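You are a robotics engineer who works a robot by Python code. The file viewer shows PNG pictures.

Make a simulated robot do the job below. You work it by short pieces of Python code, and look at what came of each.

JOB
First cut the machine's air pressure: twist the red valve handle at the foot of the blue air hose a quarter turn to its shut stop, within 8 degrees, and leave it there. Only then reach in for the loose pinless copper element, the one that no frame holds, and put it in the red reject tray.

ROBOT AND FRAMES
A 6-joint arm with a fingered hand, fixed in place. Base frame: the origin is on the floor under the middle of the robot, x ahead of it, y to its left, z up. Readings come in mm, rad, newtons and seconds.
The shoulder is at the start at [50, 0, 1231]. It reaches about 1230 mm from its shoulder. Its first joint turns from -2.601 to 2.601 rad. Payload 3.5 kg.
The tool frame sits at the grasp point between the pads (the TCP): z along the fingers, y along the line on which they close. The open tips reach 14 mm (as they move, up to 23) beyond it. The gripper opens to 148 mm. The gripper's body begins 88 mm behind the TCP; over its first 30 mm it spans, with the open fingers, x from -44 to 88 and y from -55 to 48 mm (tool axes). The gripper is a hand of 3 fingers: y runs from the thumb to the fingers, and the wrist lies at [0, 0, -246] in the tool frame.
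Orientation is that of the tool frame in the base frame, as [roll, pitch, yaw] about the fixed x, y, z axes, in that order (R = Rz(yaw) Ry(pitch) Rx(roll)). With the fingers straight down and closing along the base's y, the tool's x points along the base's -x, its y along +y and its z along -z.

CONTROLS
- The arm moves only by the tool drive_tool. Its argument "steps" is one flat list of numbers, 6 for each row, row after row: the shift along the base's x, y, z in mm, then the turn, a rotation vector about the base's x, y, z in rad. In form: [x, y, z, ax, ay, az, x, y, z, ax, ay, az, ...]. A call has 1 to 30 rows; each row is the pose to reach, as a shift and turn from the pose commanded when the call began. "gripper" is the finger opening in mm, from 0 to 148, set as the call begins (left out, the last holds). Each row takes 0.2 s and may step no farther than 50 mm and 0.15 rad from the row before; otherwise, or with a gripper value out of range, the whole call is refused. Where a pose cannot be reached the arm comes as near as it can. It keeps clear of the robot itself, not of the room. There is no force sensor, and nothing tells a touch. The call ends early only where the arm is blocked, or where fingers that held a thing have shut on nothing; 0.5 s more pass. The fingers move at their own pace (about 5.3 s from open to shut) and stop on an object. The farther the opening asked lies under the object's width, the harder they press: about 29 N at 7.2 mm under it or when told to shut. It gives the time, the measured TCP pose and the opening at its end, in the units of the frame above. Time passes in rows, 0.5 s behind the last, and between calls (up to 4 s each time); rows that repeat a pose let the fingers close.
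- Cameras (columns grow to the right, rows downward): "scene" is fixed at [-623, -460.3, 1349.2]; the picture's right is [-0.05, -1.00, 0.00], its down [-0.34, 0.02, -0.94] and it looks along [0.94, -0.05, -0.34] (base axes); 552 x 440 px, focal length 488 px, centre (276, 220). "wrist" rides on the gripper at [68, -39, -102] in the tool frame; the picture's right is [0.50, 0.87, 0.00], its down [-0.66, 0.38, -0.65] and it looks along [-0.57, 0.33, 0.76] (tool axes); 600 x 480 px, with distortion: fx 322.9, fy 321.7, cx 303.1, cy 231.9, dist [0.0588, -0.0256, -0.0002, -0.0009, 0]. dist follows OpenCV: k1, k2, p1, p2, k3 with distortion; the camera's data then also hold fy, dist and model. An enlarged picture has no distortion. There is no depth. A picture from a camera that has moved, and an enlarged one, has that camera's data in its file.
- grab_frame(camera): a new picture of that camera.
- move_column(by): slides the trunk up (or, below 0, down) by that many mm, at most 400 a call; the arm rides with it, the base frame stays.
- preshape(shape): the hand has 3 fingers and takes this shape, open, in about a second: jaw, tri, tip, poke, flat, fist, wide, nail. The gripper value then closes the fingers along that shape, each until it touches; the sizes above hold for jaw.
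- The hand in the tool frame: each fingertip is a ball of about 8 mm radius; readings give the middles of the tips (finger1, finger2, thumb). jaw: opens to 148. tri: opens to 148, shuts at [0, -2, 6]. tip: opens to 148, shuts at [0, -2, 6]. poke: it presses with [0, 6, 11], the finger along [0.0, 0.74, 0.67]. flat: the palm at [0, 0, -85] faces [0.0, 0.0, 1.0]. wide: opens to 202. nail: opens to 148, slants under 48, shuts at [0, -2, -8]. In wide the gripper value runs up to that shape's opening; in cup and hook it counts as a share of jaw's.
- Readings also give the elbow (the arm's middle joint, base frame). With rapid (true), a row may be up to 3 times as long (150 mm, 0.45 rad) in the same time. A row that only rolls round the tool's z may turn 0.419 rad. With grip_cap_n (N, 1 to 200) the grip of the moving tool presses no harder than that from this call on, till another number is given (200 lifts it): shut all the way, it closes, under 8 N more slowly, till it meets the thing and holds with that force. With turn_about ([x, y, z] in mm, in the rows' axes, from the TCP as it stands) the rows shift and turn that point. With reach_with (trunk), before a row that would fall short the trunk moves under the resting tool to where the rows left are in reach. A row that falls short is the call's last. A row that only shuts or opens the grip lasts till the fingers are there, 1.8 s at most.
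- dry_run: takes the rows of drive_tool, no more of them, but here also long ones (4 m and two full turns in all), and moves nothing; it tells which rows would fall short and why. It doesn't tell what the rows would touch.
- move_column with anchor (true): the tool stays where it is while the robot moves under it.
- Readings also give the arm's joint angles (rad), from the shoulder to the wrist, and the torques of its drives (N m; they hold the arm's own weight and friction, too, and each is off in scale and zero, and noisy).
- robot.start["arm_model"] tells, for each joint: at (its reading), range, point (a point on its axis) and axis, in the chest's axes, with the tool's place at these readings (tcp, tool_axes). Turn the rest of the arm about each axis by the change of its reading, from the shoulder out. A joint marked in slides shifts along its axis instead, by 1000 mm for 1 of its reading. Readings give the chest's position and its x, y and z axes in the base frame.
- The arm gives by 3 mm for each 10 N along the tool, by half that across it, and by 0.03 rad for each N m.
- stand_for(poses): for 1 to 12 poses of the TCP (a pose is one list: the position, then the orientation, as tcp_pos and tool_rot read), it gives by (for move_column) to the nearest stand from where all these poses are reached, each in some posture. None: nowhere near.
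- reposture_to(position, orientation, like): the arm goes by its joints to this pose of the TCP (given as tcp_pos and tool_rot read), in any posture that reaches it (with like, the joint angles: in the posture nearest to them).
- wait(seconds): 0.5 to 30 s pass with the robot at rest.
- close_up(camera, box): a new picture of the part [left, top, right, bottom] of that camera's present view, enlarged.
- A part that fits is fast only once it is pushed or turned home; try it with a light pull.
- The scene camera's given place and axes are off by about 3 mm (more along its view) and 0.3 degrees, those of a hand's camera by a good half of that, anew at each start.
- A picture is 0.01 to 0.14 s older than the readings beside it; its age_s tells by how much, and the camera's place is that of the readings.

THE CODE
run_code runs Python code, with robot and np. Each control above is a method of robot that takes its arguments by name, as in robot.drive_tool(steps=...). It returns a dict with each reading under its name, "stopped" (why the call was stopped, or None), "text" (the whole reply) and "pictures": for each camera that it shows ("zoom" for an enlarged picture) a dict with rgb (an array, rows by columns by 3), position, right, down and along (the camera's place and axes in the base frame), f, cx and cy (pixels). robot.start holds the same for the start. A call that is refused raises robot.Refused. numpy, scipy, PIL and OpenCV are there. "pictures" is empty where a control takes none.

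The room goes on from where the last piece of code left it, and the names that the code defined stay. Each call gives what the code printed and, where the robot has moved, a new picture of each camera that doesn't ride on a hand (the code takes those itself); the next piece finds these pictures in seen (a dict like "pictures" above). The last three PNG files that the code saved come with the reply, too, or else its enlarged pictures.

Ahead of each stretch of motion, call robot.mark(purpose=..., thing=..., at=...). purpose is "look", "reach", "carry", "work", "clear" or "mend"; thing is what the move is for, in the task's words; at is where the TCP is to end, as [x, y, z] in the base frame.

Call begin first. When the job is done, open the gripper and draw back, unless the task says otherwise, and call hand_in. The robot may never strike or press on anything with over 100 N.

Request:
begin()

```text
The code runs in /workdir/runs/start0.
clock: 0.0
tcp_pos: [847.5, -245.0, 984.6]
tool_rot: [-3.14, 0.0, 3.141]
finger_gap: 148.0
shape: jaw
fingertips: [[71.1, 40.6, 6.0], [-70.6, 41.3, 5.7], [0.0, -82.7, 5.8]]
joint angles: [0.298, 0.0, 0.173, 0.222, 0.0, -1.571, -1.869]
joint torques: [0.1, -0.1, 0.0, 0.26, -0.02, -0.03, 0.0]
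elbow: [751.6, -212.7, 1231.9]
trunk travel left (down, up): [-746.0, 224.0]
chest position: [-0.5, 0.2, 1230.9]
chest axes: [[1.0, 0.0, 0.0], [0.0, 1.0, 0.0], [0.0, 0.0, 1.0]]
at 0 s; pictures: scene
```

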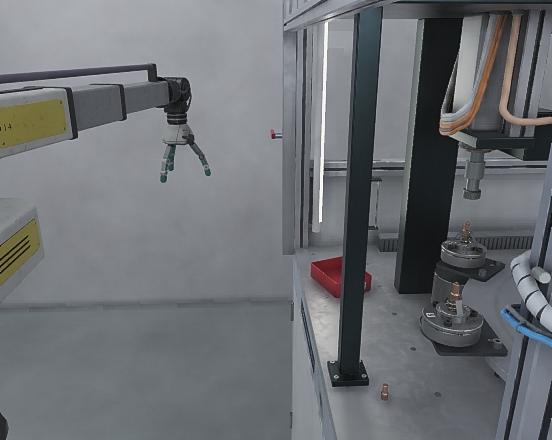

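```python
import json
for k,v in robot.start.items():
    if k not in('pictures','text'): print(k,v)
for k,p in robot.start['pictures'].items():
    print(k,{a:b for a,b in p.items() if a!='rgb'})
from PIL import Image
r=robot.grab_frame(camera='wrist')
print(r['text'])
p=r['pictures']['wrist']; print({a:b for a,b in p.items() if a!='rgb'})
Image.fromarray(p['rgb']).save('w0.png')
r=robot.grab_frame(camera='scene')
Image.fromarray(r['pictures']['scene']['rgb']).resize((1380,1100),Image.LANCZOS).save('s0.png')
```

```text
stopped None
clock 0.0
tcp_pos [847.5, -245.0, 984.6]
tool_rot [-3.14, 0.0, 3.141]
finger_gap 148.0
shape jaw
fingertips [[71.1, 40.6, 6.0], [-70.6, 41.3, 5.7], [0.0, -82.7, 5.8]]
joint angles [0.298, 0.0, 0.173, 0.222, 0.0, -1.571, -1.869]
joint torques [0.1, -0.1, 0.0, 0.26, -0.02, -0.03, 0.0]
elbow [751.6, -212.7, 1231.9]
trunk travel left (down, up) [-746.0, 224.0]
chest position [-0.5, 0.2, 1230.9]
chest axes [[1.0, 0.0, 0.0], [0.0, 1.0, 0.0], [0.0, 0.0, 1.0]]
arm_model {'at': [0.29793, 0.0, 0.17244, 0.22131, 0.0, -1.5708, -1.86872], 'range': [[-2.56563, 2.56563], [0.0, 0.0], [0.0, 0.27925], [0.0, 0.27925], [-2.86234, 2.86234], [-2.00713, 2.00713], [-3.00197, 3.00197]], 'point': [[50.0, 0.0, -109.9], [50.0, 0.0, 0.1], [520.7, -144.5, 0.1], [751.3, -215.3, 0.1], [751.3, -215.3, 0.1], [846.9, -244.7, 0.1], [846.9, -244.7, -64.9]], 'axis': [[0.0, 0.0, -1.0], [0.0, 0.0, 0.0], [0.956, -0.2935, 0.0], [0.956, -0.2935, 0.0], [0.956, -0.2935, 0.0], [-0.2935, -0.956, 0.0], [0.0, 0.0, -1.0]], 'slides': [False, False, True, True, False, False, False], 'tcp': [846.9, -244.7, -245.6], 'tool_axes': [[-1.0, 0.0, 0.0], [0.0, 1.0, 0.0], [0.0, 0.0, -1.0]]}
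scene {'position': array([-623. , -460.3, 1349.2]), 'right': array([-0.0548, -0.9985,  0.    ]), 'down': array([-0.3384,  0.0186, -0.9408]), 'along': array([ 0.9394, -0.0516, -0.3389]), 'f': 487.7, 'cx': 276.0, 'cy': 220.0, 'age_s': 0.045}
wrist {'position': array([ 780.6, -284.1, 1087.8]), 'right': array([-0.5012,  0.8653, -0.0009]), 'down': array([0.6544, 0.3798, 0.6538]), 'along': array([ 0.566 ,  0.3272, -0.7566]), 'f': 322.9, 'cx': 303.1, 'cy': 231.9, 'fy': 321.7, 'dist': array([ 0.0588, -0.0256, -0.0002, -0.0009,  0.    ]), 'model': 'radial', 'age_s': 0.029}
taken
{'position': array([ 780.6, -284.1, 1087.8]), 'right': array([-0.5012,  0.8653, -0.0009]), 'down': array([0.6544, 0.3798, 0.6538]), 'along': array([ 0.566 ,  0.3272, -0.7566]), 'f': 322.9, 'cx': 303.1, 'cy': 231.9, 'fy': 321.7, 'dist': array([ 0.0588, -0.0256, -0.0002, -0.0009,  0.    ]), 'model': 'radial', 'age_s': 0.029}
at 0 s; pictures: w0.png, s0.png
```

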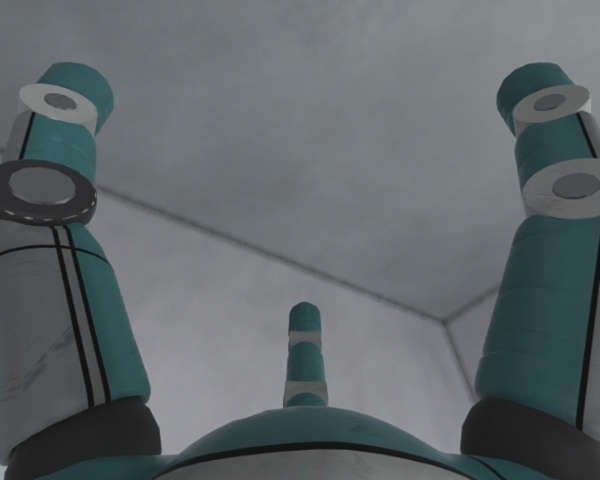

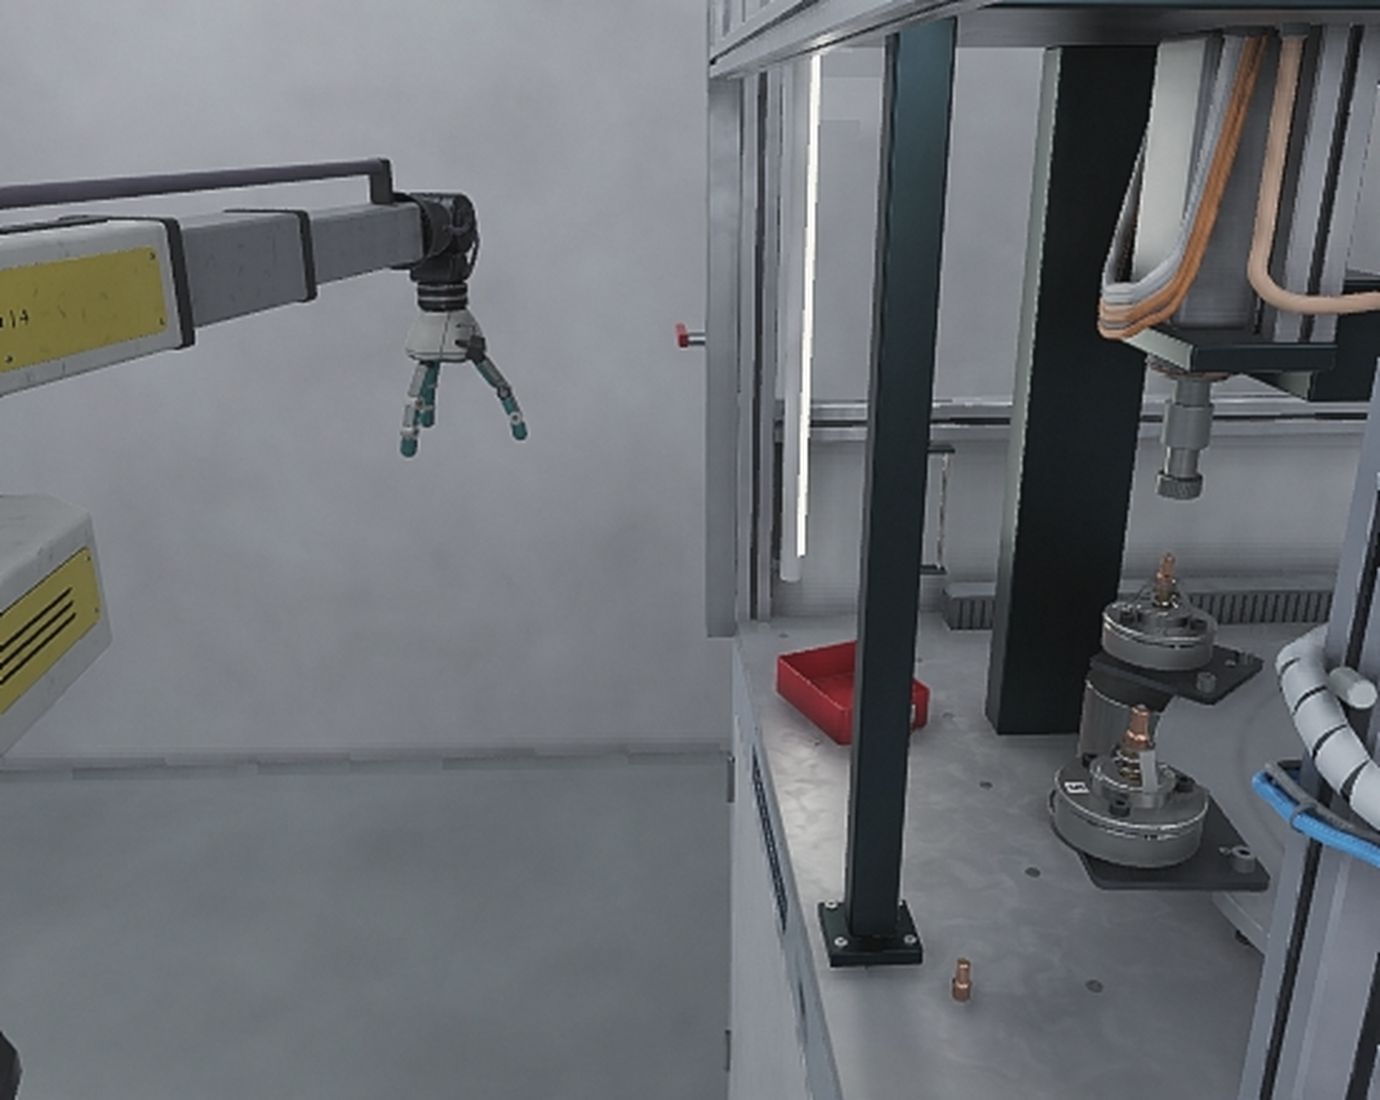

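```python
def zoom(cam,box,name):
    r=robot.close_up(camera=cam,box=box)
    p=r['pictures']['zoom']; Image.fromarray(p['rgb']).save(name); 
    print(name,p['rgb'].shape,{a:b for a,b in p.items() if a!='rgb'})
    return p
z1=zoom('scene',[240,100,330,172],'z1.png')
z2=zoom('scene',[320,345,420,425],'z2.png')
z3=zoom('scene',[290,230,390,310],'z3.png')
```

```text
z1.png (440, 552, 3) {'position': array([-623. , -460.3, 1349.2]), 'right': array([-0.0548, -0.9985,  0.    ]), 'down': array([-0.3384,  0.0186, -0.9408]), 'along': array([ 0.9394, -0.0516, -0.3389]), 'f': 2980.4, 'cx': 221.0, 'cy': 733.3, 'age_s': 0.045}
z2.png (440, 552, 3) {'position': array([-623. , -460.3, 1349.2]), 'right': array([-0.0548, -0.9985,  0.    ]), 'down': array([-0.3384,  0.0186, -0.9408]), 'along': array([ 0.9394, -0.0516, -0.3389]), 'f': 2682.4, 'cx': -241.0, 'cy': -687.5, 'age_s': 0.045}
z3.png (440, 552, 3) {'position': array([-623. , -460.3, 1349.2]), 'right': array([-0.0548, -0.9985,  0.    ]), 'down': array([-0.3384,  0.0186, -0.9408]), 'along': array([ 0.9394, -0.0516, -0.3389]), 'f': 2682.4, 'cx': -76.0, 'cy': -55.0, 'age_s': 0.045}
at 0 s; pictures: z1.png, z2.png, z3.png
```

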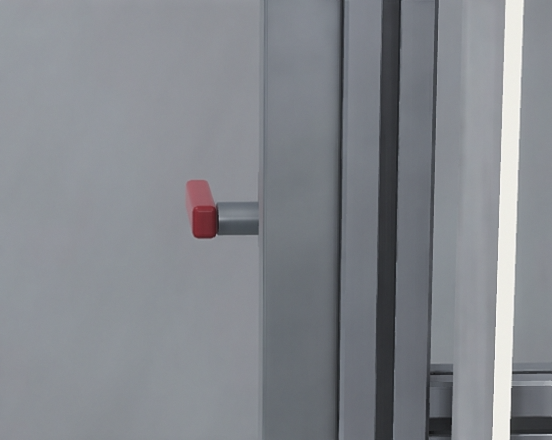

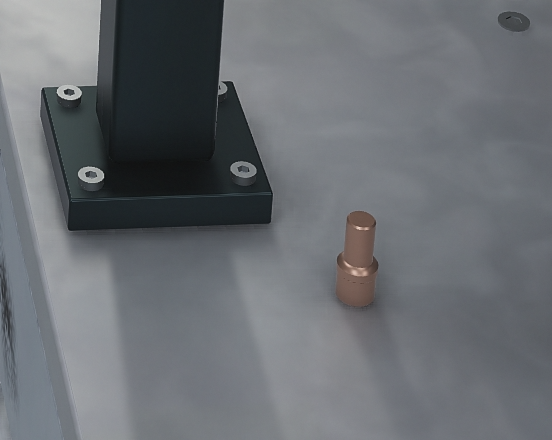

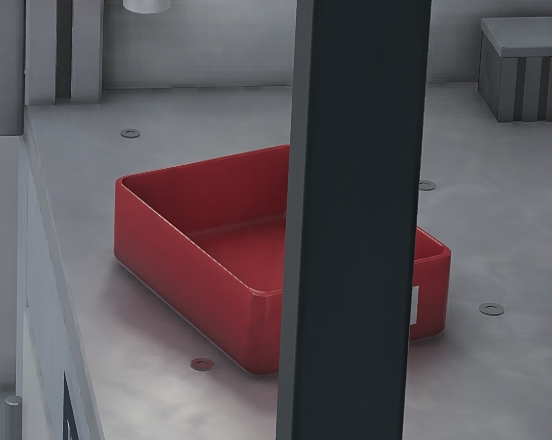

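```python
z1=zoom('scene',[412,230,552,400],'z1.png')
z2=zoom('scene',[250,0,450,160],'z2.png')
z3=zoom('scene',[250,130,450,290],'z3.png')
for st in ([0,0,-30,0,0,0],[0,0,-100,0,0,0],[0,0,-300,0,0,0],[0,0,100,0,0,0]):
    print(st, robot.dry_run(steps=st)['text'])
```

```text
z1.png (440, 552, 3) {'position': array([-623. , -460.3, 1349.2]), 'right': array([-0.0548, -0.9985,  0.    ]), 'down': array([-0.3384,  0.0186, -0.9408]), 'along': array([ 0.9394, -0.0516, -0.3389]), 'f': 1262.3, 'cx': -162.4, 'cy': -25.9, 'age_s': 0.045}
z2.png (440, 552, 3) {'position': array([-623. , -460.3, 1349.2]), 'right': array([-0.0548, -0.9985,  0.    ]), 'down': array([-0.3384,  0.0186, -0.9408]), 'along': array([ 0.9394, -0.0516, -0.3389]), 'f': 1341.2, 'cx': 72.5, 'cy': 605.0, 'age_s': 0.045}
z3.png (440, 552, 3) {'position': array([-623. , -460.3, 1349.2]), 'right': array([-0.0548, -0.9985,  0.    ]), 'down': array([-0.3384,  0.0186, -0.9408]), 'along': array([ 0.9394, -0.0516, -0.3389]), 'f': 1341.2, 'cx': 72.5, 'cy': 247.5, 'age_s': 0.045}
[0, 0, -30, 0, 0, 0] would fall short: row 1 (row 1: the arm can't take that pose from this posture; short by 30.0 mm and 0.0 rad; no clear posture reaches the last pose from here; with reach_with the robot looks for a place from which the rows are in reach)
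fingertips at the last pose, as now bent (base frame): [[776.0, -204.0, 949.0], [918.0, -204.0, 949.0], [847.0, -327.0, 949.0]]
[0, 0, -100, 0, 0, 0] would fall short: row 1 (row 1: the arm can't take that pose from this posture; short by 99.0 mm and 0.0 rad; the last pose is in reach with the trunk moved by -100.0 mm; with reach_with the robot looks for a place from which the rows are in reach)
fingertips at the last pose, as now bent (base frame): [[776.0, -204.0, 879.0], [918.0, -204.0, 879.0], [847.0, -327.0, 879.0]]
[0, 0, -300, 0, 0, 0] would fall short: row 1 (row 1: the arm can't take that pose from this posture; short by 299.0 mm and 0.0 rad; the last pose is in reach with the trunk moved by -300.0 mm; with reach_with the robot looks for a place from which the rows are in reach)
fingertips at the last pose, as now bent (base frame): [[776.0, -204.0, 679.0], [918.0, -204.0, 679.0], [847.0, -327.0, 679.0]]
[0, 0, 100, 0, 0, 0] would fall short: row 1 (row 1: the arm can't take that pose from this posture; short by 101.0 mm and 0.0 rad; the last pose is in reach with the trunk moved by 100.0 mm; with reach_with the robot looks for a place from which the rows are in reach)
fingertips at the last pose, as now bent (base frame): [[776.0, -204.0, 1079.0], [918.0, -204.0, 1079.0], [847.0, -327.0, 1079.0]]
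at 0 s; pictures: scene, z1.png, z2.png, z3.png
```

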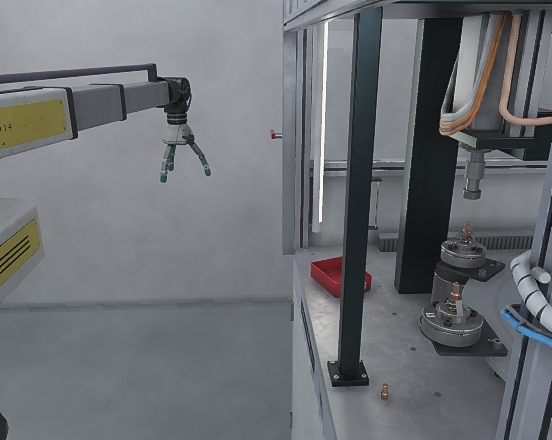

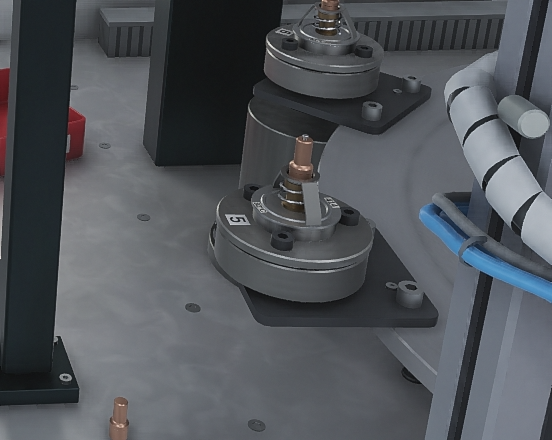

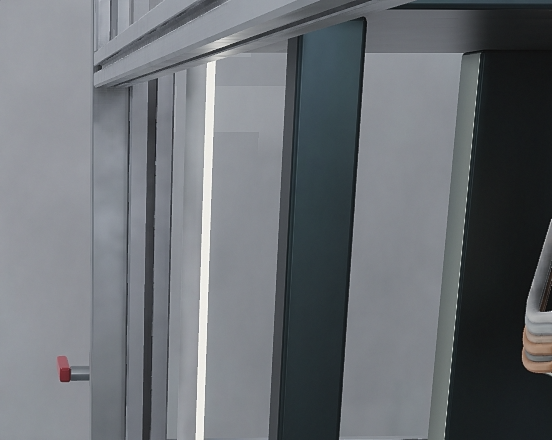

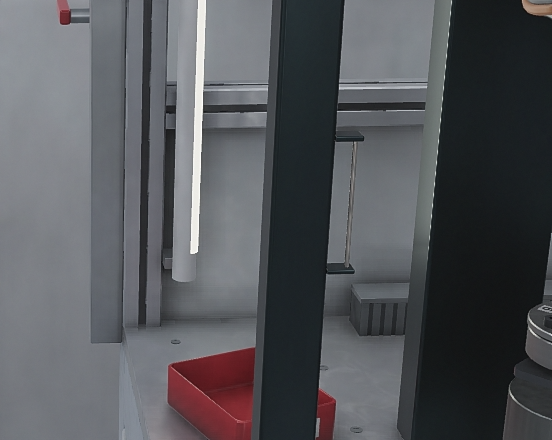

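```python
from scipy.spatial.transform import Rotation as Rot, Slerp
from scipy.optimize import least_squares
import cv2
AM=robot.start['arm_model']
def fk(q,cz=1230.9):
    P=np.array(AM['tcp'],float); R=np.array(AM['tool_axes'],float).T
    for i in range(6,-1,-1):
        d=q[i]-AM['at'][i]; a=np.array(AM['axis'][i],float); p=np.array(AM['point'][i],float)
        if np.linalg.norm(a)<.1: continue
        a/=np.linalg.norm(a)
        if AM['slides'][i]: P=P+a*d*1000
        else:
            M=Rot.from_rotvec(a*d).as_matrix(); P=p+M@(P-p); R=M@R
    return P+np.array([0,0,cz]),R
def ik(P,R,q0):
    W=P-246*R[:,2]
    q1=np.arctan2(-W[1],W[0]-50); r=np.hypot(W[0]-50,W[1]); s=(r-833.6)/1000+0.39375
    def f(x):
        _,M=fk([q1,0,s/2,s/2,*x]); return Rot.from_matrix(M.T@R).as_rotvec()
    x=least_squares(f,q0[4:]).x
    return np.array([q1,0,s/2,s/2,*x]),W
def RR(rpy): return Rot.from_euler('xyz',rpy).as_matrix()
def ray(p,u,v):
    if 'dist' in p and p.get('dist') is not None:
        K=np.array([[p['f'],0,p['cx']],[0,p['fy'],p['cy']],[0,0,1.]])
        x,y=cv2.undistortPoints(np.array([[[u,v]]],float),K,np.array(p['dist']))[0,0]
    else: x,y=(u-p['cx'])/p['f'],(v-p['cy'])/p['f']
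    d=p['along']+x*p['right']+y*p['down']; return np.array(p['position'],float),d/np.linalg.norm(d)
def proj(p,X):
    d=np.array(X,float)-p['position']; c=np.array([d@p['right'],d@p['down'],d@p['along']]); x,y=c[0]/c[2],c[1]/c[2]
    if 'dist' in p and p.get('dist') is not None:
        k1,k2,p1,p2,k3=p['dist']; r2=x*x+y*y; s=1+k1*r2+k2*r2*r2
        x,y=x*s+2*p1*x*y+p2*(r2+2*x*x),y*s+p1*(r2+2*y*y)+2*p2*x*y
    return np.array([p['cx']+p['f']*x,p['cy']+p.get('fy',p['f'])*y])
def onplane(p,u,v,ax,val):
    o,d=ray(p,u,v); return o+d*(val-o[ax])/d[ax]
def tri(obs):
    A=np.zeros((3,3));b=np.zeros(3);rs=[]
    for p,u,v in obs:
        o,d=ray(p,u,v);M=np.eye(3)-np.outer(d,d);A+=M;b+=M@o;rs.append((o,M))
    X=np.linalg.solve(A,b); return X,[round(float(np.linalg.norm(M@(X-o))),1) for o,M in rs]
S=robot.start['pictures']['scene']; W0=robot.start['pictures']['wrist']
P0=np.array(robot.start['tcp_pos']);R0=RR(robot.start['tool_rot'])
CT={k:R0.T@W0[k] for k in('right','down','along')};CT['position']=R0.T@(W0['position']-P0)
def wcam(P,R):
    c={k:v for k,v in W0.items() if k!='rgb'}
    for k in('right','down','along'): c[k]=R@CT[k]
    c['position']=P+R@CT['position']; return c
np.set_printoptions(precision=3,suppress=True)
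q0=np.array(robot.start['joint angles'])
RA=np.array([[-1,0,0],[0,0,-1],[0,-1,0.]]).T
for roll in (-90,-60,-30,0,30,60,90,180):
    R=RA@Rot.from_euler('z',roll,degrees=True).as_matrix()
    P=np.array([820,-225,1231])+246*R[:,2]
    q,W=ik(P,R,np.array([0,0,0,0,-1.5,-1.3,-1.5+np.radians(roll)]))
    c=wcam(P,R)
    print(roll,q,[proj(c,onplane(S,273,134,0,x)).round() for x in (650,750,850,950,1050)])
for x in (650,750,850,950,1050): print(onplane(S,273,134,0,x))
```

```text
-90 [ 0.284  0.     0.181  0.181 -1.571 -1.287 -3.142] [array([415., 335.]), array([304., 305.]), array([176., 271.]), array([ 20., 231.]), array([-157.,  183.])]
-60 [ 0.284  0.     0.181  0.181 -1.571 -1.287 -2.618] [array([542., 281.]), array([394., 290.]), array([266., 298.]), array([151., 307.]), array([ 43., 315.])]
-30 [ 0.284  0.     0.181  0.181 -1.571 -1.287 -2.094] [array([691., 155.]), array([486., 241.]), array([356., 296.]), array([266., 335.]), array([198., 364.])]
0 [ 0.284  0.     0.181  0.181 -1.571 -1.287 -1.571] [array([747., -61.]), array([572., 143.]), array([446., 263.]), array([377., 330.]), array([332., 373.])]
30 [ 0.284  0.     0.181  0.181 -1.571 -1.287 -1.047] [array([-1015.,  2407.]), array([620., -27.]), array([535., 188.]), array([495., 289.]), array([472., 349.])]
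60 [ 0.284  0.     0.181  0.181 -1.571 -1.287 -0.524] [array([ -234., 24159.]), array([ 536., -228.]), array([605.,  50.]), array([630., 191.]), array([644., 272.])]
90 [ 0.284  0.     0.181  0.181 -1.571 -1.287 -0.   ] [array([1948., 3222.]), array([ 301., -306.]), array([ 589., -151.]), array([749., -11.]), array([818.,  87.])]
180 [ 0.284  0.     0.181  0.181 -1.571 -1.287  1.571] [array([ 53., 275.]), array([ 35., 145.]), array([   3., -117.]), array([1700., 4261.]), array([-1.210e+09, -1.004e+10])]
[ 650.    -522.38  1128.839]
[ 750.    -527.257 1111.529]
[ 850.    -532.133 1094.219]
[ 950.    -537.01  1076.908]
[1050.    -541.886 1059.598]
at 0 s; pictures: none, as the robot has not moved
```

```python
CMD={'P':np.array([847.0,-244.8,985.0]),'R':np.diag([-1.,1,-1])}
LAST={}
def show(r):
    LAST.update(r)
    print('stopped',r['stopped'],'| t',r['clock'],'P',r['tcp_pos'],'rot',r['tool_rot'],'gap',r['finger_gap'])
    print(' q',r['joint angles'],'tau',r['joint torques'],'chest',r['chest position'],'tips',r['fingertips'])
def rows_from(poses):
    out=[]
    for P,R in poses:
        out+=list(np.round(P-CMD['P'],2))+list(np.round(Rot.from_matrix(R@CMD['R'].T).as_rotvec(),5))
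    return [float(x) for x in out]
def sample(fn,dmax=42,amax=0.135,nmin=2,ease=True):
    for n in range(nmin,200):
        t=np.arange(n+1)/n
        if ease:
            a=min(0.5,2.0/n); v=1/(1-a)
            s=np.where(t<a,v*t*t/(2*a),np.where(t>1-a,1-v*(1-t)**2/(2*a),v*(t-a/2)))
        else: s=t
        ps=[fn(float(np.clip(x,0,1))) for x in s]
        if all(np.linalg.norm(ps[i+1][0]-ps[i][0])<=dmax and Rot.from_matrix(ps[i+1][1]@ps[i][1].T).magnitude()<=amax for i in range(n)): return ps[1:]
def wline(P1,R1,P0=None,R0=None):
    P0=CMD['P'].copy() if P0 is None else P0; R0=CMD['R'].copy() if R0 is None else R0
    Wa=P0-246*R0[:,2];Wb=P1-246*R1[:,2]; sl=Slerp([0,1],Rot.from_matrix([R0,R1]))
    def fn(s):
        R=sl(s).as_matrix(); return Wa+(Wb-Wa)*s+246*R[:,2],R
    return fn
def drive(poses,**kw):
    r=robot.drive_tool(steps=rows_from(poses),**kw)
    CMD['P'],CMD['R']=poses[-1][0].copy(),poses[-1][1].copy(); show(r)
    if r['stopped']: print(r['text'])
    return r
def column(by,**kw):
    r=robot.move_column(by=float(by),**kw); 
    if not kw.get('anchor'): CMD['P']=CMD['P']+np.array([0,0,by])
    show(r); return r
def wrist(name,scale=2):
    p=robot.grab_frame(camera='wrist')['pictures']['wrist']
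    Image.fromarray(p['rgb']).resize((600*scale,480*scale),Image.LANCZOS).save(name); return p
R1=RA@Rot.from_euler('z',-18,degrees=True).as_matrix()
P1=np.array([820,-205,1231])+246*R1[:,2]
ps=sample(wline(P1,R1)); print(len(ps))
d=robot.dry_run(steps=rows_from(ps)); print(d['text'])
if 'short' not in d['text']:
    robot.mark(purpose='reach',thing='red valve handle',at=[float(x) for x in P1])
    r=drive(ps); print(r['text']); W1=wrist('w1.png')
```

```text
14
every row is in reach
fingertips at the last pose, as now bent (base frame): [[740.0, -457.0, 1214.0], [875.0, -457.0, 1170.0], [845.0, -457.0, 1309.0]]
stopped None | t 3.4 P [819.9, -450.6, 1232.0] rot [-1.57, -0.321, 3.141] gap 148.0
 q [0.26, 0.0, 0.155, 0.201, -1.571, -1.309, -1.89] tau [-0.21, -0.1, 0.26, 0.21, -0.81, -0.14, 0.03] chest [-0.5, 0.2, 1231.0] tips [[71.1, 40.6, 6.0], [-70.6, 41.3, 5.7], [0.0, -82.7, 5.8]]
clock: 3.4
tcp_pos: [819.9, -450.6, 1232.0]
tool_rot: [-1.57, -0.321, 3.141]
finger_gap: 148.0
shape: jaw
fingertips: [[71.1, 40.6, 6.0], [-70.6, 41.3, 5.7], [0.0, -82.7, 5.8]]
joint angles: [0.26, 0.0, 0.155, 0.201, -1.571, -1.309, -1.89]
joint torques: [-0.21, -0.1, 0.26, 0.21, -0.81, -0.14, 0.03]
elbow: [724.5, -179.3, 1233.2]
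joints allow a turn about the tool's z of: [4.887, -1.047]
trunk travel left (down, up): [-746.0, 224.0]
chest position: [-0.5, 0.2, 1231.0]
chest axes: [[1.0, 0.0, 0.0], [0.0, 1.0, 0.0], [0.0, 0.0, 1.0]]
at 3 s; pictures: scene, w1.png
```

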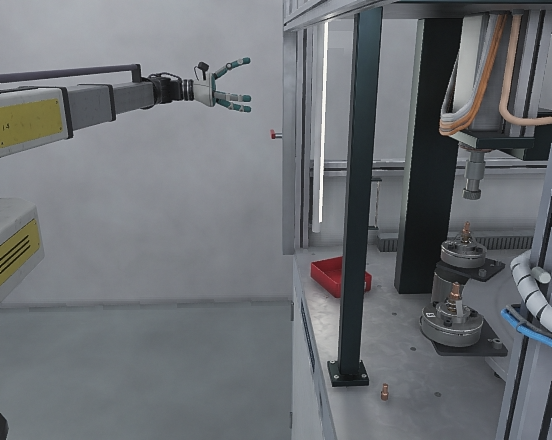

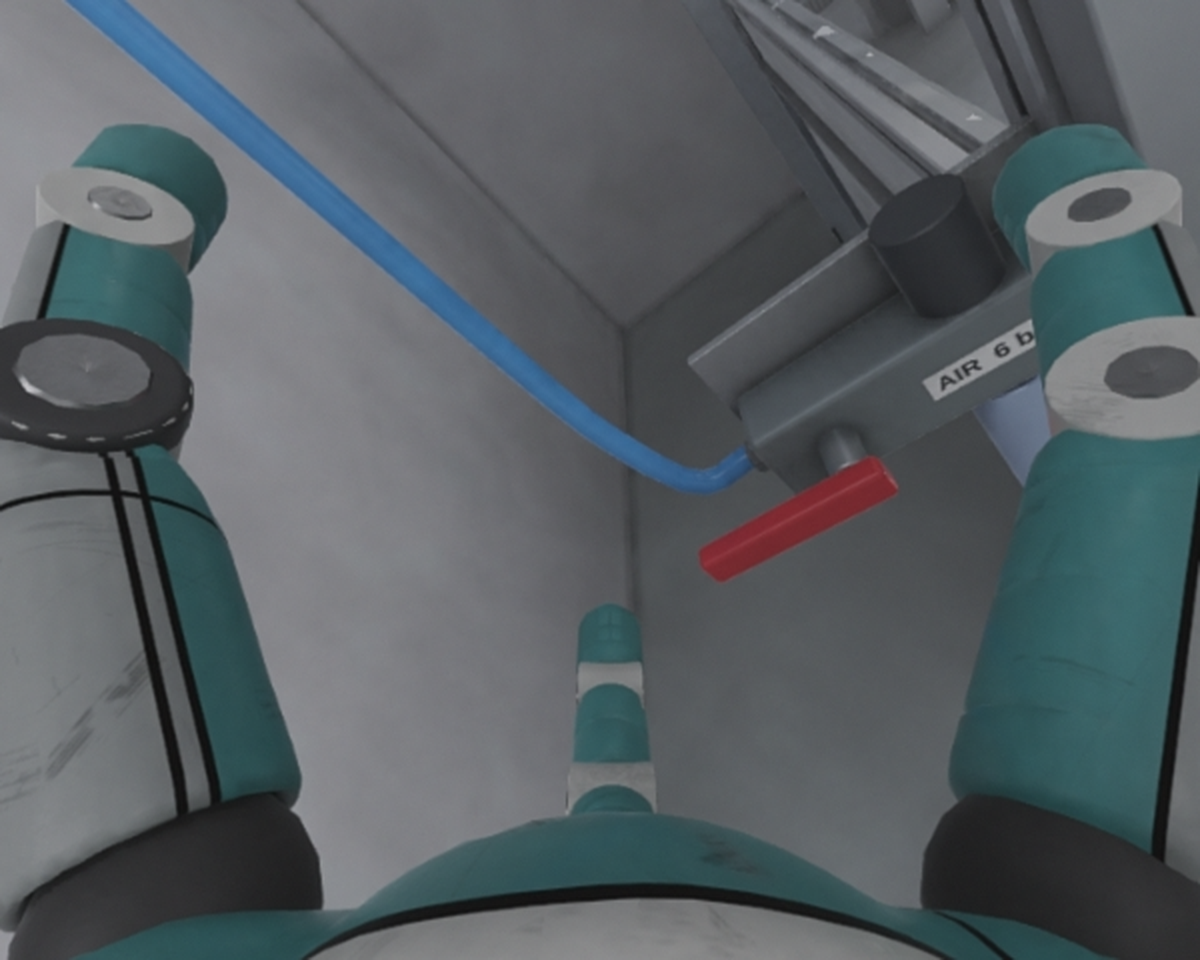

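```python
Z1=zoom('wrist',[335,190,475,302],'z1.png')
ZS=zoom('scene',[255,120,295,152],'z2.png')
Z1b=zoom('wrist',[320,60,560,252],'z3.png')
```

```text
z1.png (479, 600, 3) {'position': array([ 769.1, -348.6, 1289.8]), 'right': array([-0.746, -0.   , -0.666]), 'down': array([ 0.504,  0.654, -0.565]), 'along': array([ 0.436, -0.757, -0.487]), 'f': 1378.0, 'cx': -130.2, 'cy': 179.1, 'age_s': 0.031}
z2.png (440, 552, 3) {'position': array([-623. , -460.3, 1349.2]), 'right': array([-0.055, -0.999,  0.   ]), 'down': array([-0.338,  0.019, -0.941]), 'along': array([ 0.939, -0.052, -0.339]), 'f': 6705.9, 'cx': 289.8, 'cy': 1375.0, 'age_s': 0.047}
z3.png (479, 600, 3) {'position': array([ 769.1, -348.6, 1289.8]), 'right': array([-0.746, -0.   , -0.666]), 'down': array([ 0.504,  0.654, -0.565]), 'along': array([ 0.436, -0.757, -0.487]), 'f': 812.7, 'cx': -36.8, 'cy': 428.0, 'age_s': 0.031}
at 3 s; pictures: z1.png, z2.png, z3.png
```

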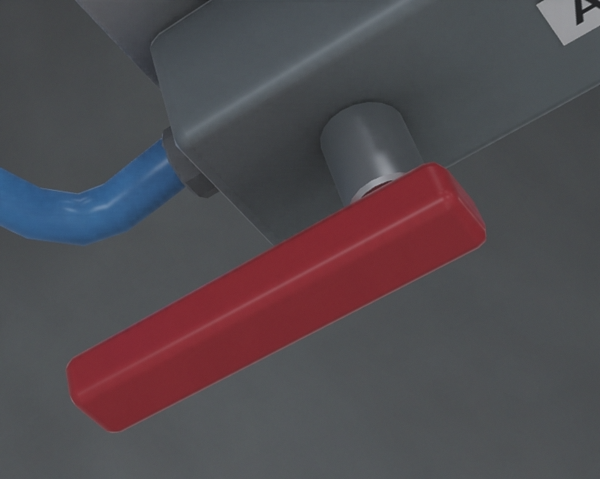

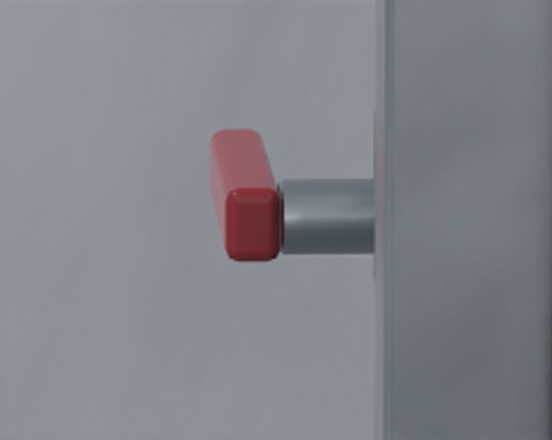

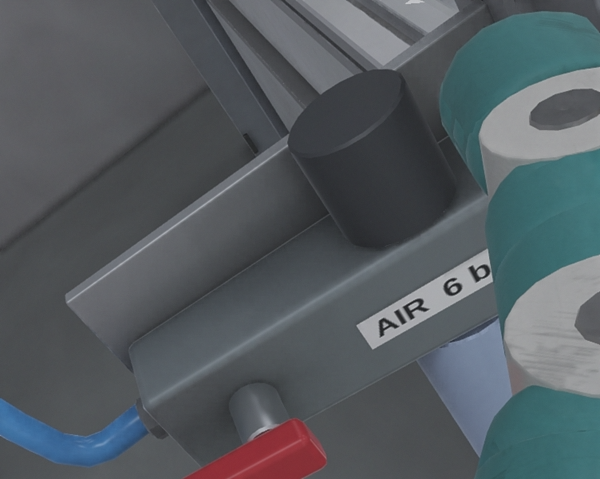

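```python
for nm,a,b in [('top front near',(448,198),(226,191)),('top front far',(70,400),(210,131)),('bot front near',(490,241),(226,262)),('top back near',(436,159),(280,190)),('top back far',(64,363),(260,129))]:
    print(nm,tri([(Z1,*a),(ZS,*b)]))
print('stem base centre',tri([(Z1,362,137),(ZS,376,216)]))
for y in (-550,-555,-560): print(y,onplane(Z1,362,137,1,y),onplane(Z1,183,150,1,y),onplane(Z1,430,0,1,y),onplane(Z1,450,167,1,y),onplane(Z1,599,86,1,y))
```

```text
top front near (array([ 799.845, -525.867, 1104.247]), [1.4, 1.4])
top front far (array([ 880.704, -526.107, 1103.881]), [1.6, 1.6])
bot front near (array([ 799.019, -525.96 , 1089.385]), [1.6, 1.6])
top back near (array([ 799.014, -536.795, 1104.008]), [0.7, 0.7])
top back far (array([ 881.264, -536.921, 1103.733]), [1.0, 1.0])
stem base centre (array([ 810.696, -558.442, 1096.746]), [1.3, 1.3])
-550 [ 808.966 -550.    1106.247] [ 835.849 -550.    1125.985] [ 785.101 -550.    1125.987] [ 800.026 -550.    1088.35 ] [ 770.823 -550.    1088.261]
-555 [ 809.955 -555.    1101.69 ] [ 837.506 -555.    1121.918] [ 785.498 -555.    1121.921] [ 800.794 -555.    1083.348] [ 770.865 -555.    1083.258]
-560 [ 810.945 -560.    1097.133] [ 839.163 -560.    1117.851] [ 785.895 -560.    1117.854] [ 801.562 -560.    1078.347] [ 770.908 -560.    1078.254]
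at 3 s; pictures: none, as the robot has not moved
```

```python
robot.mark(purpose='reach',thing='red valve handle',at=[850.,-526.,1096.5])
r=column(-135)
W2=wrist('w2.png')
c=proj(W2,[830,-540,1096]); print(c)
Z2=zoom('wrist',[int(c[0]-100),int(c[1]-80),int(c[0]+100),int(c[1]+80)],'z1.png')
ZS2=zoom('scene',[190,90,300,178],'z2.png')
```

```text
stopped None | t 5.4 P [819.2, -450.7, 1096.4] rot [-1.572, -0.318, -3.141] gap 148.0
 q [0.26, 0.0, 0.157, 0.201, -1.571, -1.311, -1.888] tau [0.14, -0.1, 0.16, 0.05, -0.7, -0.02, -0.04] chest [-1.4, 0.6, 1095.8] tips [[71.1, 40.6, 6.0], [-70.6, 41.3, 5.7], [0.0, -82.7, 5.8]]
[291.741 131.02 ]
z1.png (479, 600, 3) {'position': array([ 769., -348., 1154.]), 'right': array([-0.746,  0.   , -0.666]), 'down': array([ 0.503,  0.655, -0.564]), 'along': array([ 0.436, -0.756, -0.489]), 'f': 974.8, 'cx': 335.6, 'cy': 540.4, 'age_s': 0.026}
z2.png (440, 552, 3) {'position': array([-623. , -460.3, 1349.2]), 'right': array([-0.055, -0.999,  0.   ]), 'down': array([-0.338,  0.019, -0.941]), 'along': array([ 0.939, -0.052, -0.339]), 'f': 2438.5, 'cx': 431.0, 'cy': 650.0, 'age_s': 0.042}
at 5 s; pictures: scene, w2.png, z1.png, z2.png
```

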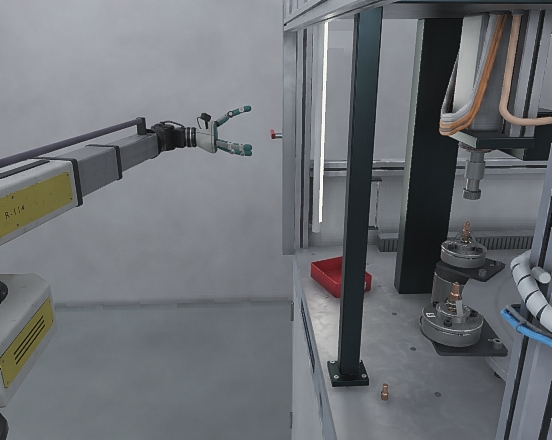

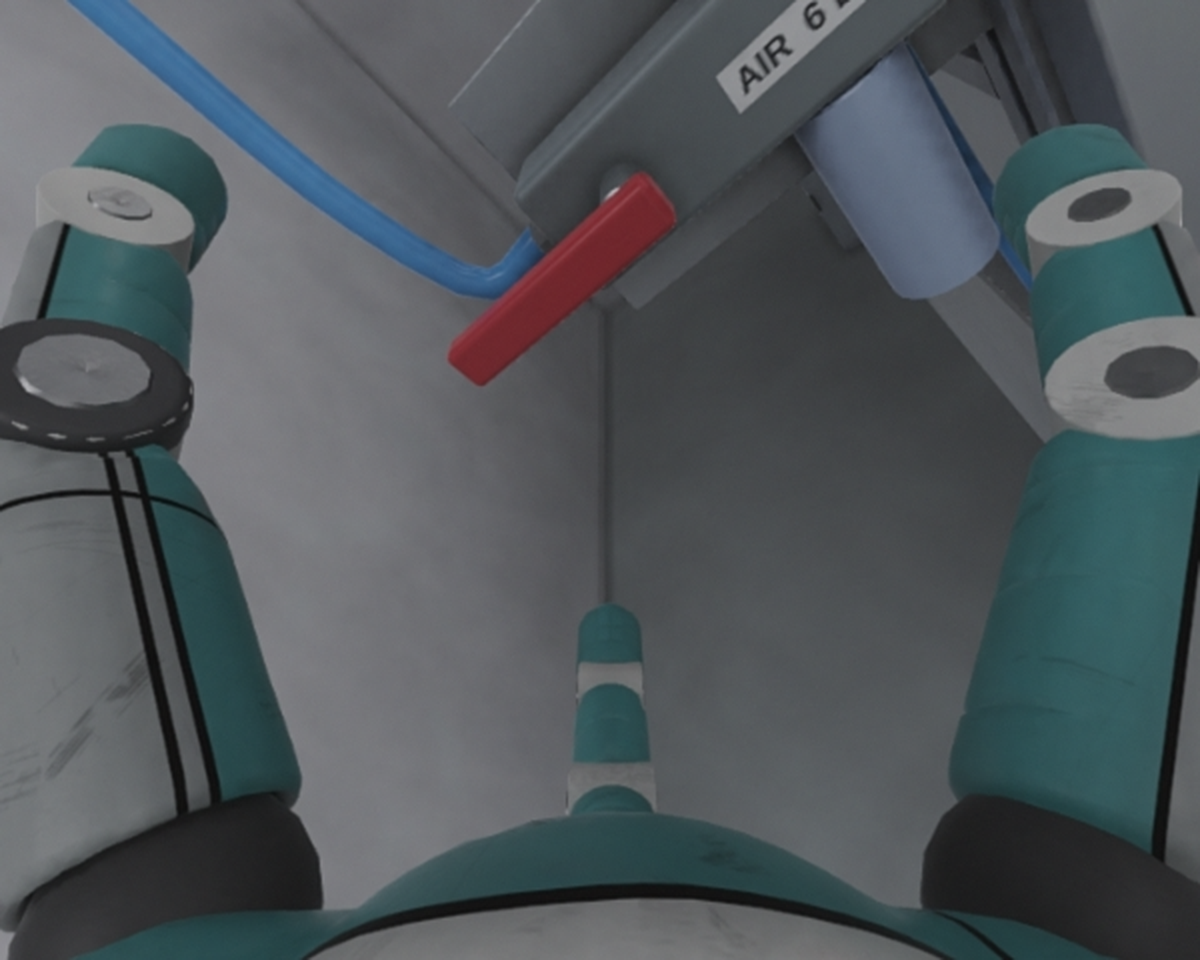

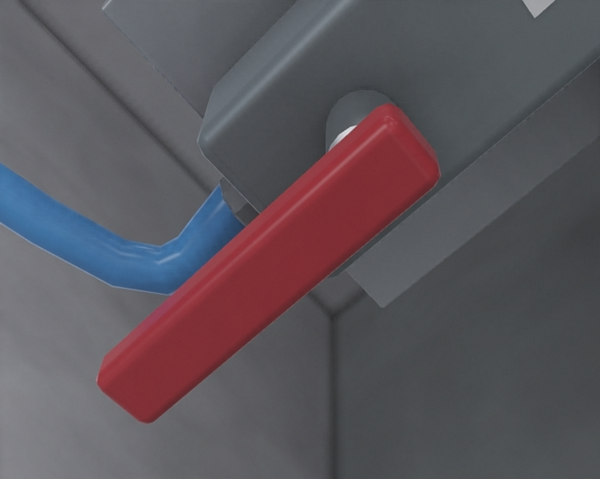

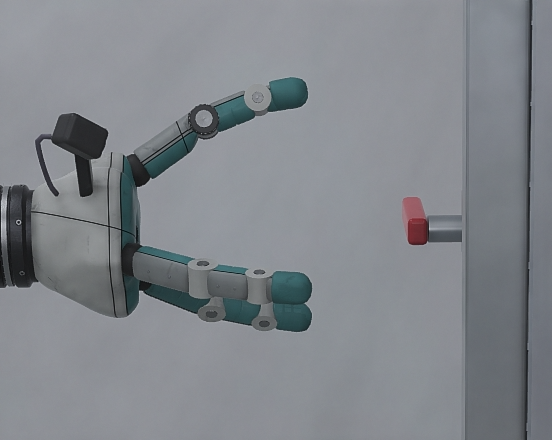

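```python
for nm,a,b,c in [('top front near',(448,198),(226,191),(391,114)),('top front far',(70,400),(210,131),(95,385)),('bot front near',(490,241),(226,262),(444,176)),('top back near',(436,159),(280,190),(386,99)),('top back far',(64,363),(260,129),(105,355))]:
    print(nm,tri([(Z1,*a),(Z2,*c)]),tri([(Z1,*a),(ZS,*b),(Z2,*c)]))
print('bot front far',tri([(Z1,113,436),(Z2,146,427)]))
print('stem base',tri([(Z1,362,137),(Z2,363,128)]))
P=np.array(LAST['tcp_pos']);R=RR(LAST['tool_rot'])
for t in LAST['fingertips']: print(P+R@np.array(t),proj(ZS2,P+R@np.array(t)))
```

```text
top front near (array([ 799.23 , -526.093, 1106.082]), [0.6, 0.6]) (array([ 799.128, -525.761, 1105.094]), [1.1, 1.9, 1.2])
top front far (array([ 880.944, -526.854, 1105.213]), [0.3, 0.3]) (array([ 880.584, -525.986, 1104.512]), [1.2, 2.0, 0.9])
bot front near (array([ 798.743, -526.588, 1091.089]), [0.3, 0.3]) (array([ 798.593, -525.923, 1090.189]), [1.2, 2.1, 1.1])
top back near (array([ 798.987, -535.468, 1106.227]), [0.2, 0.2]) (array([ 799.12 , -536.707, 1104.754]), [0.2, 1.3, 1.2])
top back far (array([ 880.048, -536.289, 1105.971]), [0.5, 0.5]) (array([ 880.402, -536.783, 1104.696]), [0.7, 1.7, 1.2])
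bot front far (array([ 880.604, -526.122, 1091.108]), [0.2, 0.2])
stem base (array([ 810.239, -557.624, 1099.338]), [0.2, 0.2])
[ 738.972 -456.699 1080.059] [291.8   280.582]
[ 873.348 -456.318 1035.09 ] [292.334 310.05 ]
[ 845.059 -456.584 1174.947] [288.281  85.661]
at 5 s; pictures: none, as the robot has not moved
```

```python
AX=np.array([810.0,-531.5,1098.3]); GT=np.array([0,-5.5,11.5]); DL=40.
WZ=(CMD['P']-246*CMD['R'][:,2])[2]; print(WZ)
def valve_pose(th,back=0.):
    e=np.array([np.cos(th),0,np.sin(th)])   # lever direction, th>0 = up = clockwise from the front
    G=AX+DL*e; g=GT+np.array([0,0,246.]); L=np.linalg.norm(g)
    W=np.array([AX[0],0,WZ]); W[1]=G[1]+np.sqrt(L*L-(G[0]-W[0])**2-(G[2]-W[2])**2)
    def frame(a,x):
        a=a/np.linalg.norm(a); x=x-a*(a@x); x/=np.linalg.norm(x); return np.array([x,np.cross(a,x),a]).T
    R=frame(G-W,-e)@frame(g,np.array([1.,0,0])).T
    return W+246*R[:,2]+np.array([0,back,0]),R
Pg,Rg=valve_pose(0); print(Pg,Rg)
for th in(-90,0,90): print(th,ik(*valve_pose(np.radians(th)),np.array(LAST['joint angles'])))
ps=sample(wline(Pg,Rg),nmin=10)
d=robot.dry_run(steps=rows_from(ps)); print(d['text'])
if 'short' not in d['text']:
    robot.mark(purpose='reach',thing='red valve handle',at=[float(x) for x in Pg])
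    r=drive(ps,gripper=55); W3=wrist('w3.png'); ZS3=zoom('scene',[220,100,300,164],'z2.png')
```

```text
1096.0
[ 848.196 -520.074 1092.943] [[-0.988 -0.003  0.155]
 [-0.155  0.012 -0.988]
 [ 0.001 -1.    -0.012]]
-90 (array([ 0.349,  0.   ,  0.184,  0.184, -1.416, -1.247, -3.194]), array([ 810.   , -276.715, 1096.   ]))
0 (array([ 0.35 ,  0.   ,  0.185,  0.185, -1.557, -1.065, -1.579]), array([ 810.   , -277.077, 1096.   ]))
90 (array([ 0.35 ,  0.   ,  0.185,  0.185, -1.748, -1.204,  0.06 ]), array([ 810.   , -277.439, 1096.   ]))
every row is in reach
fingertips at the last pose, as now bent (base frame): [[779.0, -536.0, 1052.0], [919.0, -514.0, 1052.0], [849.0, -527.0, 1175.0]]
stopped None | t 7.9 P [848.2, -519.7, 1092.3] rot [-1.578, 0.0, -2.986] gap 53.8
 q [0.349, 0.0, 0.162, 0.206, -1.564, -1.066, -1.576] tau [-0.14, -0.1, -0.36, -0.12, -0.68, -0.02, -0.06] chest [0.7, -0.2, 1094.7] tips [[30.2, 16.7, 6.1], [-30.6, 17.2, 6.1], [0.1, -36.3, 6.5]]
z2.png (440, 552, 3) {'position': array([-623. , -460.3, 1349.2]), 'right': array([-0.055, -0.999,  0.   ]), 'down': array([-0.338,  0.019, -0.941]), 'along': array([ 0.939, -0.052, -0.339]), 'f': 3353.0, 'cx': 386.0, 'cy': 825.0, 'age_s': 0.054}
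at 8 s; pictures: scene, w3.png, z2.png
```

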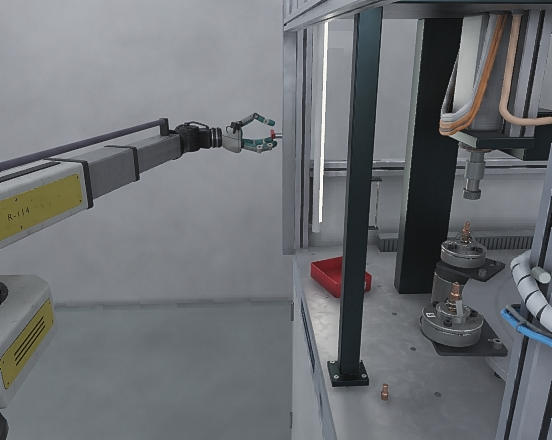

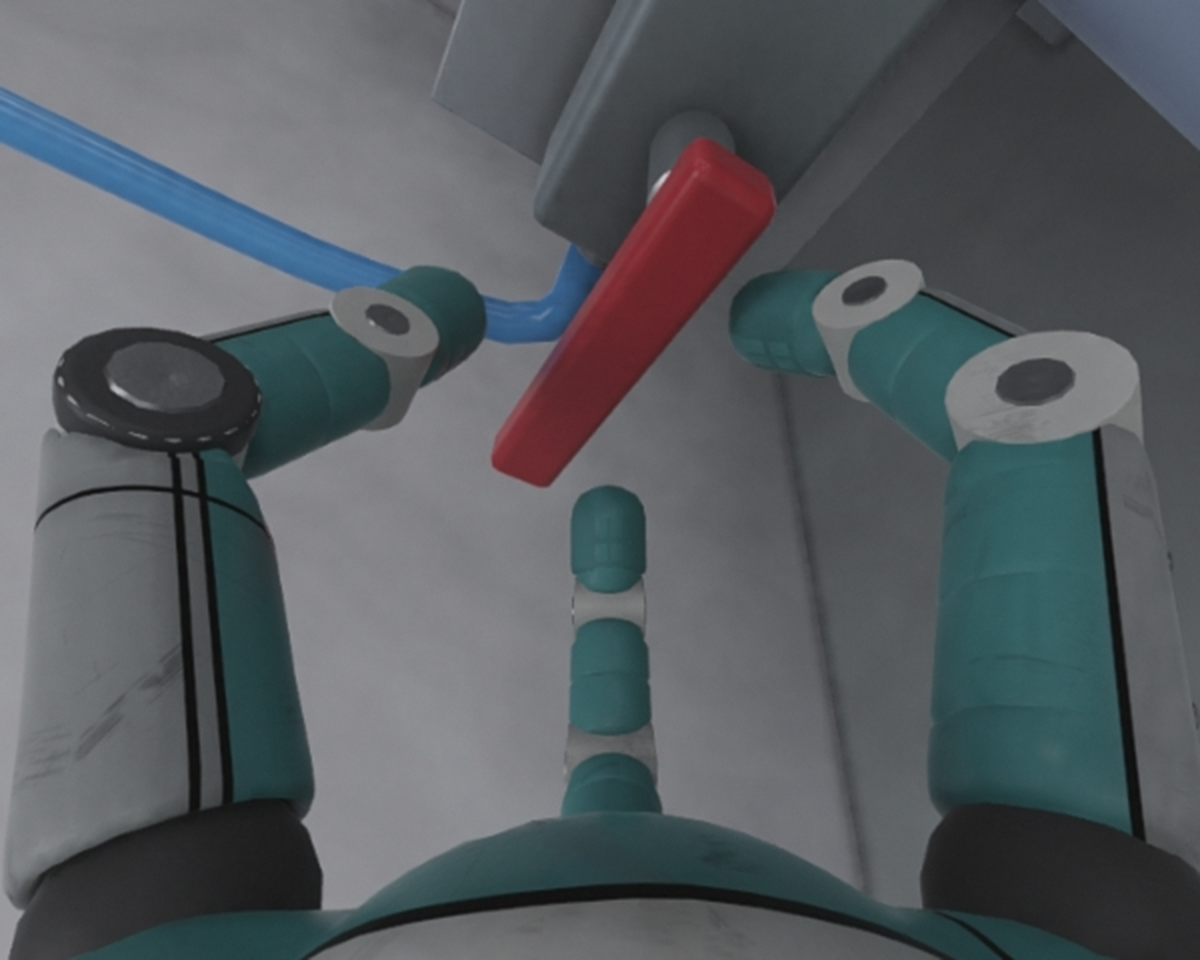

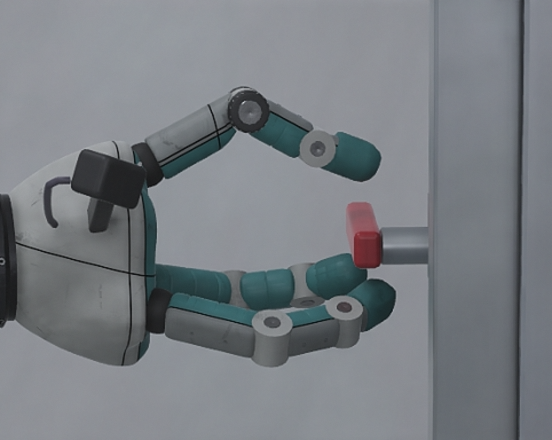

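```python
print(tri([(Z1,448,198),(Z2,391,114),(W3,706/2,155/2)]),tri([(Z1,70,400),(Z2,95,385),(W3,489/2,467/2)]),tri([(Z1,113,436),(Z2,146,427),(W3,546/2,490/2)]),tri([(Z1,362,137),(Z2,363,128),(W3,693/2,152/2)]))
GT=np.array([0,-5.0,6.]); AX=np.array([810.0,-532.3,1098.5])
Pg,Rg=valve_pose(0)
ps=sample(wline(Pg,Rg),nmin=2)+[(Pg,Rg)]*7
robot.mark(purpose='reach',thing='red valve handle',at=[float(x) for x in Pg])
r=drive(ps,gripper=0); W4=wrist('w3.png'); ZS4=zoom('scene',[220,100,300,164],'z2.png')
```

```text
(array([ 799.011, -527.418, 1105.149]), [1.1, 0.6, 1.0]) (array([ 880.803, -526.5  , 1105.416]), [0.3, 0.2, 0.1]) (array([ 880.695, -526.231, 1090.942]), [0.3, 0.2, 0.1]) (array([ 810.099, -558.728, 1098.662]), [0.6, 0.4, 0.7])
stopped None | t 10.2 P [848.7, -527.0, 1094.0] rot [-1.574, -0.001, -2.987] gap 20.1
 q [0.358, 0.0, 0.164, 0.208, -1.567, -1.059, -1.574] tau [-1.28, -0.1, -1.36, -0.99, -1.0, 0.08, -0.01] chest [0.8, -0.5, 1094.7] tips [[4.9, 7.1, 2.8], [-5.9, 6.6, 2.2], [-0.2, -18.9, 4.6]]
z2.png (440, 552, 3) {'position': array([-623. , -460.3, 1349.2]), 'right': array([-0.055, -0.999,  0.   ]), 'down': array([-0.338,  0.019, -0.941]), 'along': array([ 0.939, -0.052, -0.339]), 'f': 3353.0, 'cx': 386.0, 'cy': 825.0, 'age_s': 0.078}
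at 10 s; pictures: scene, w3.png, z2.png
```

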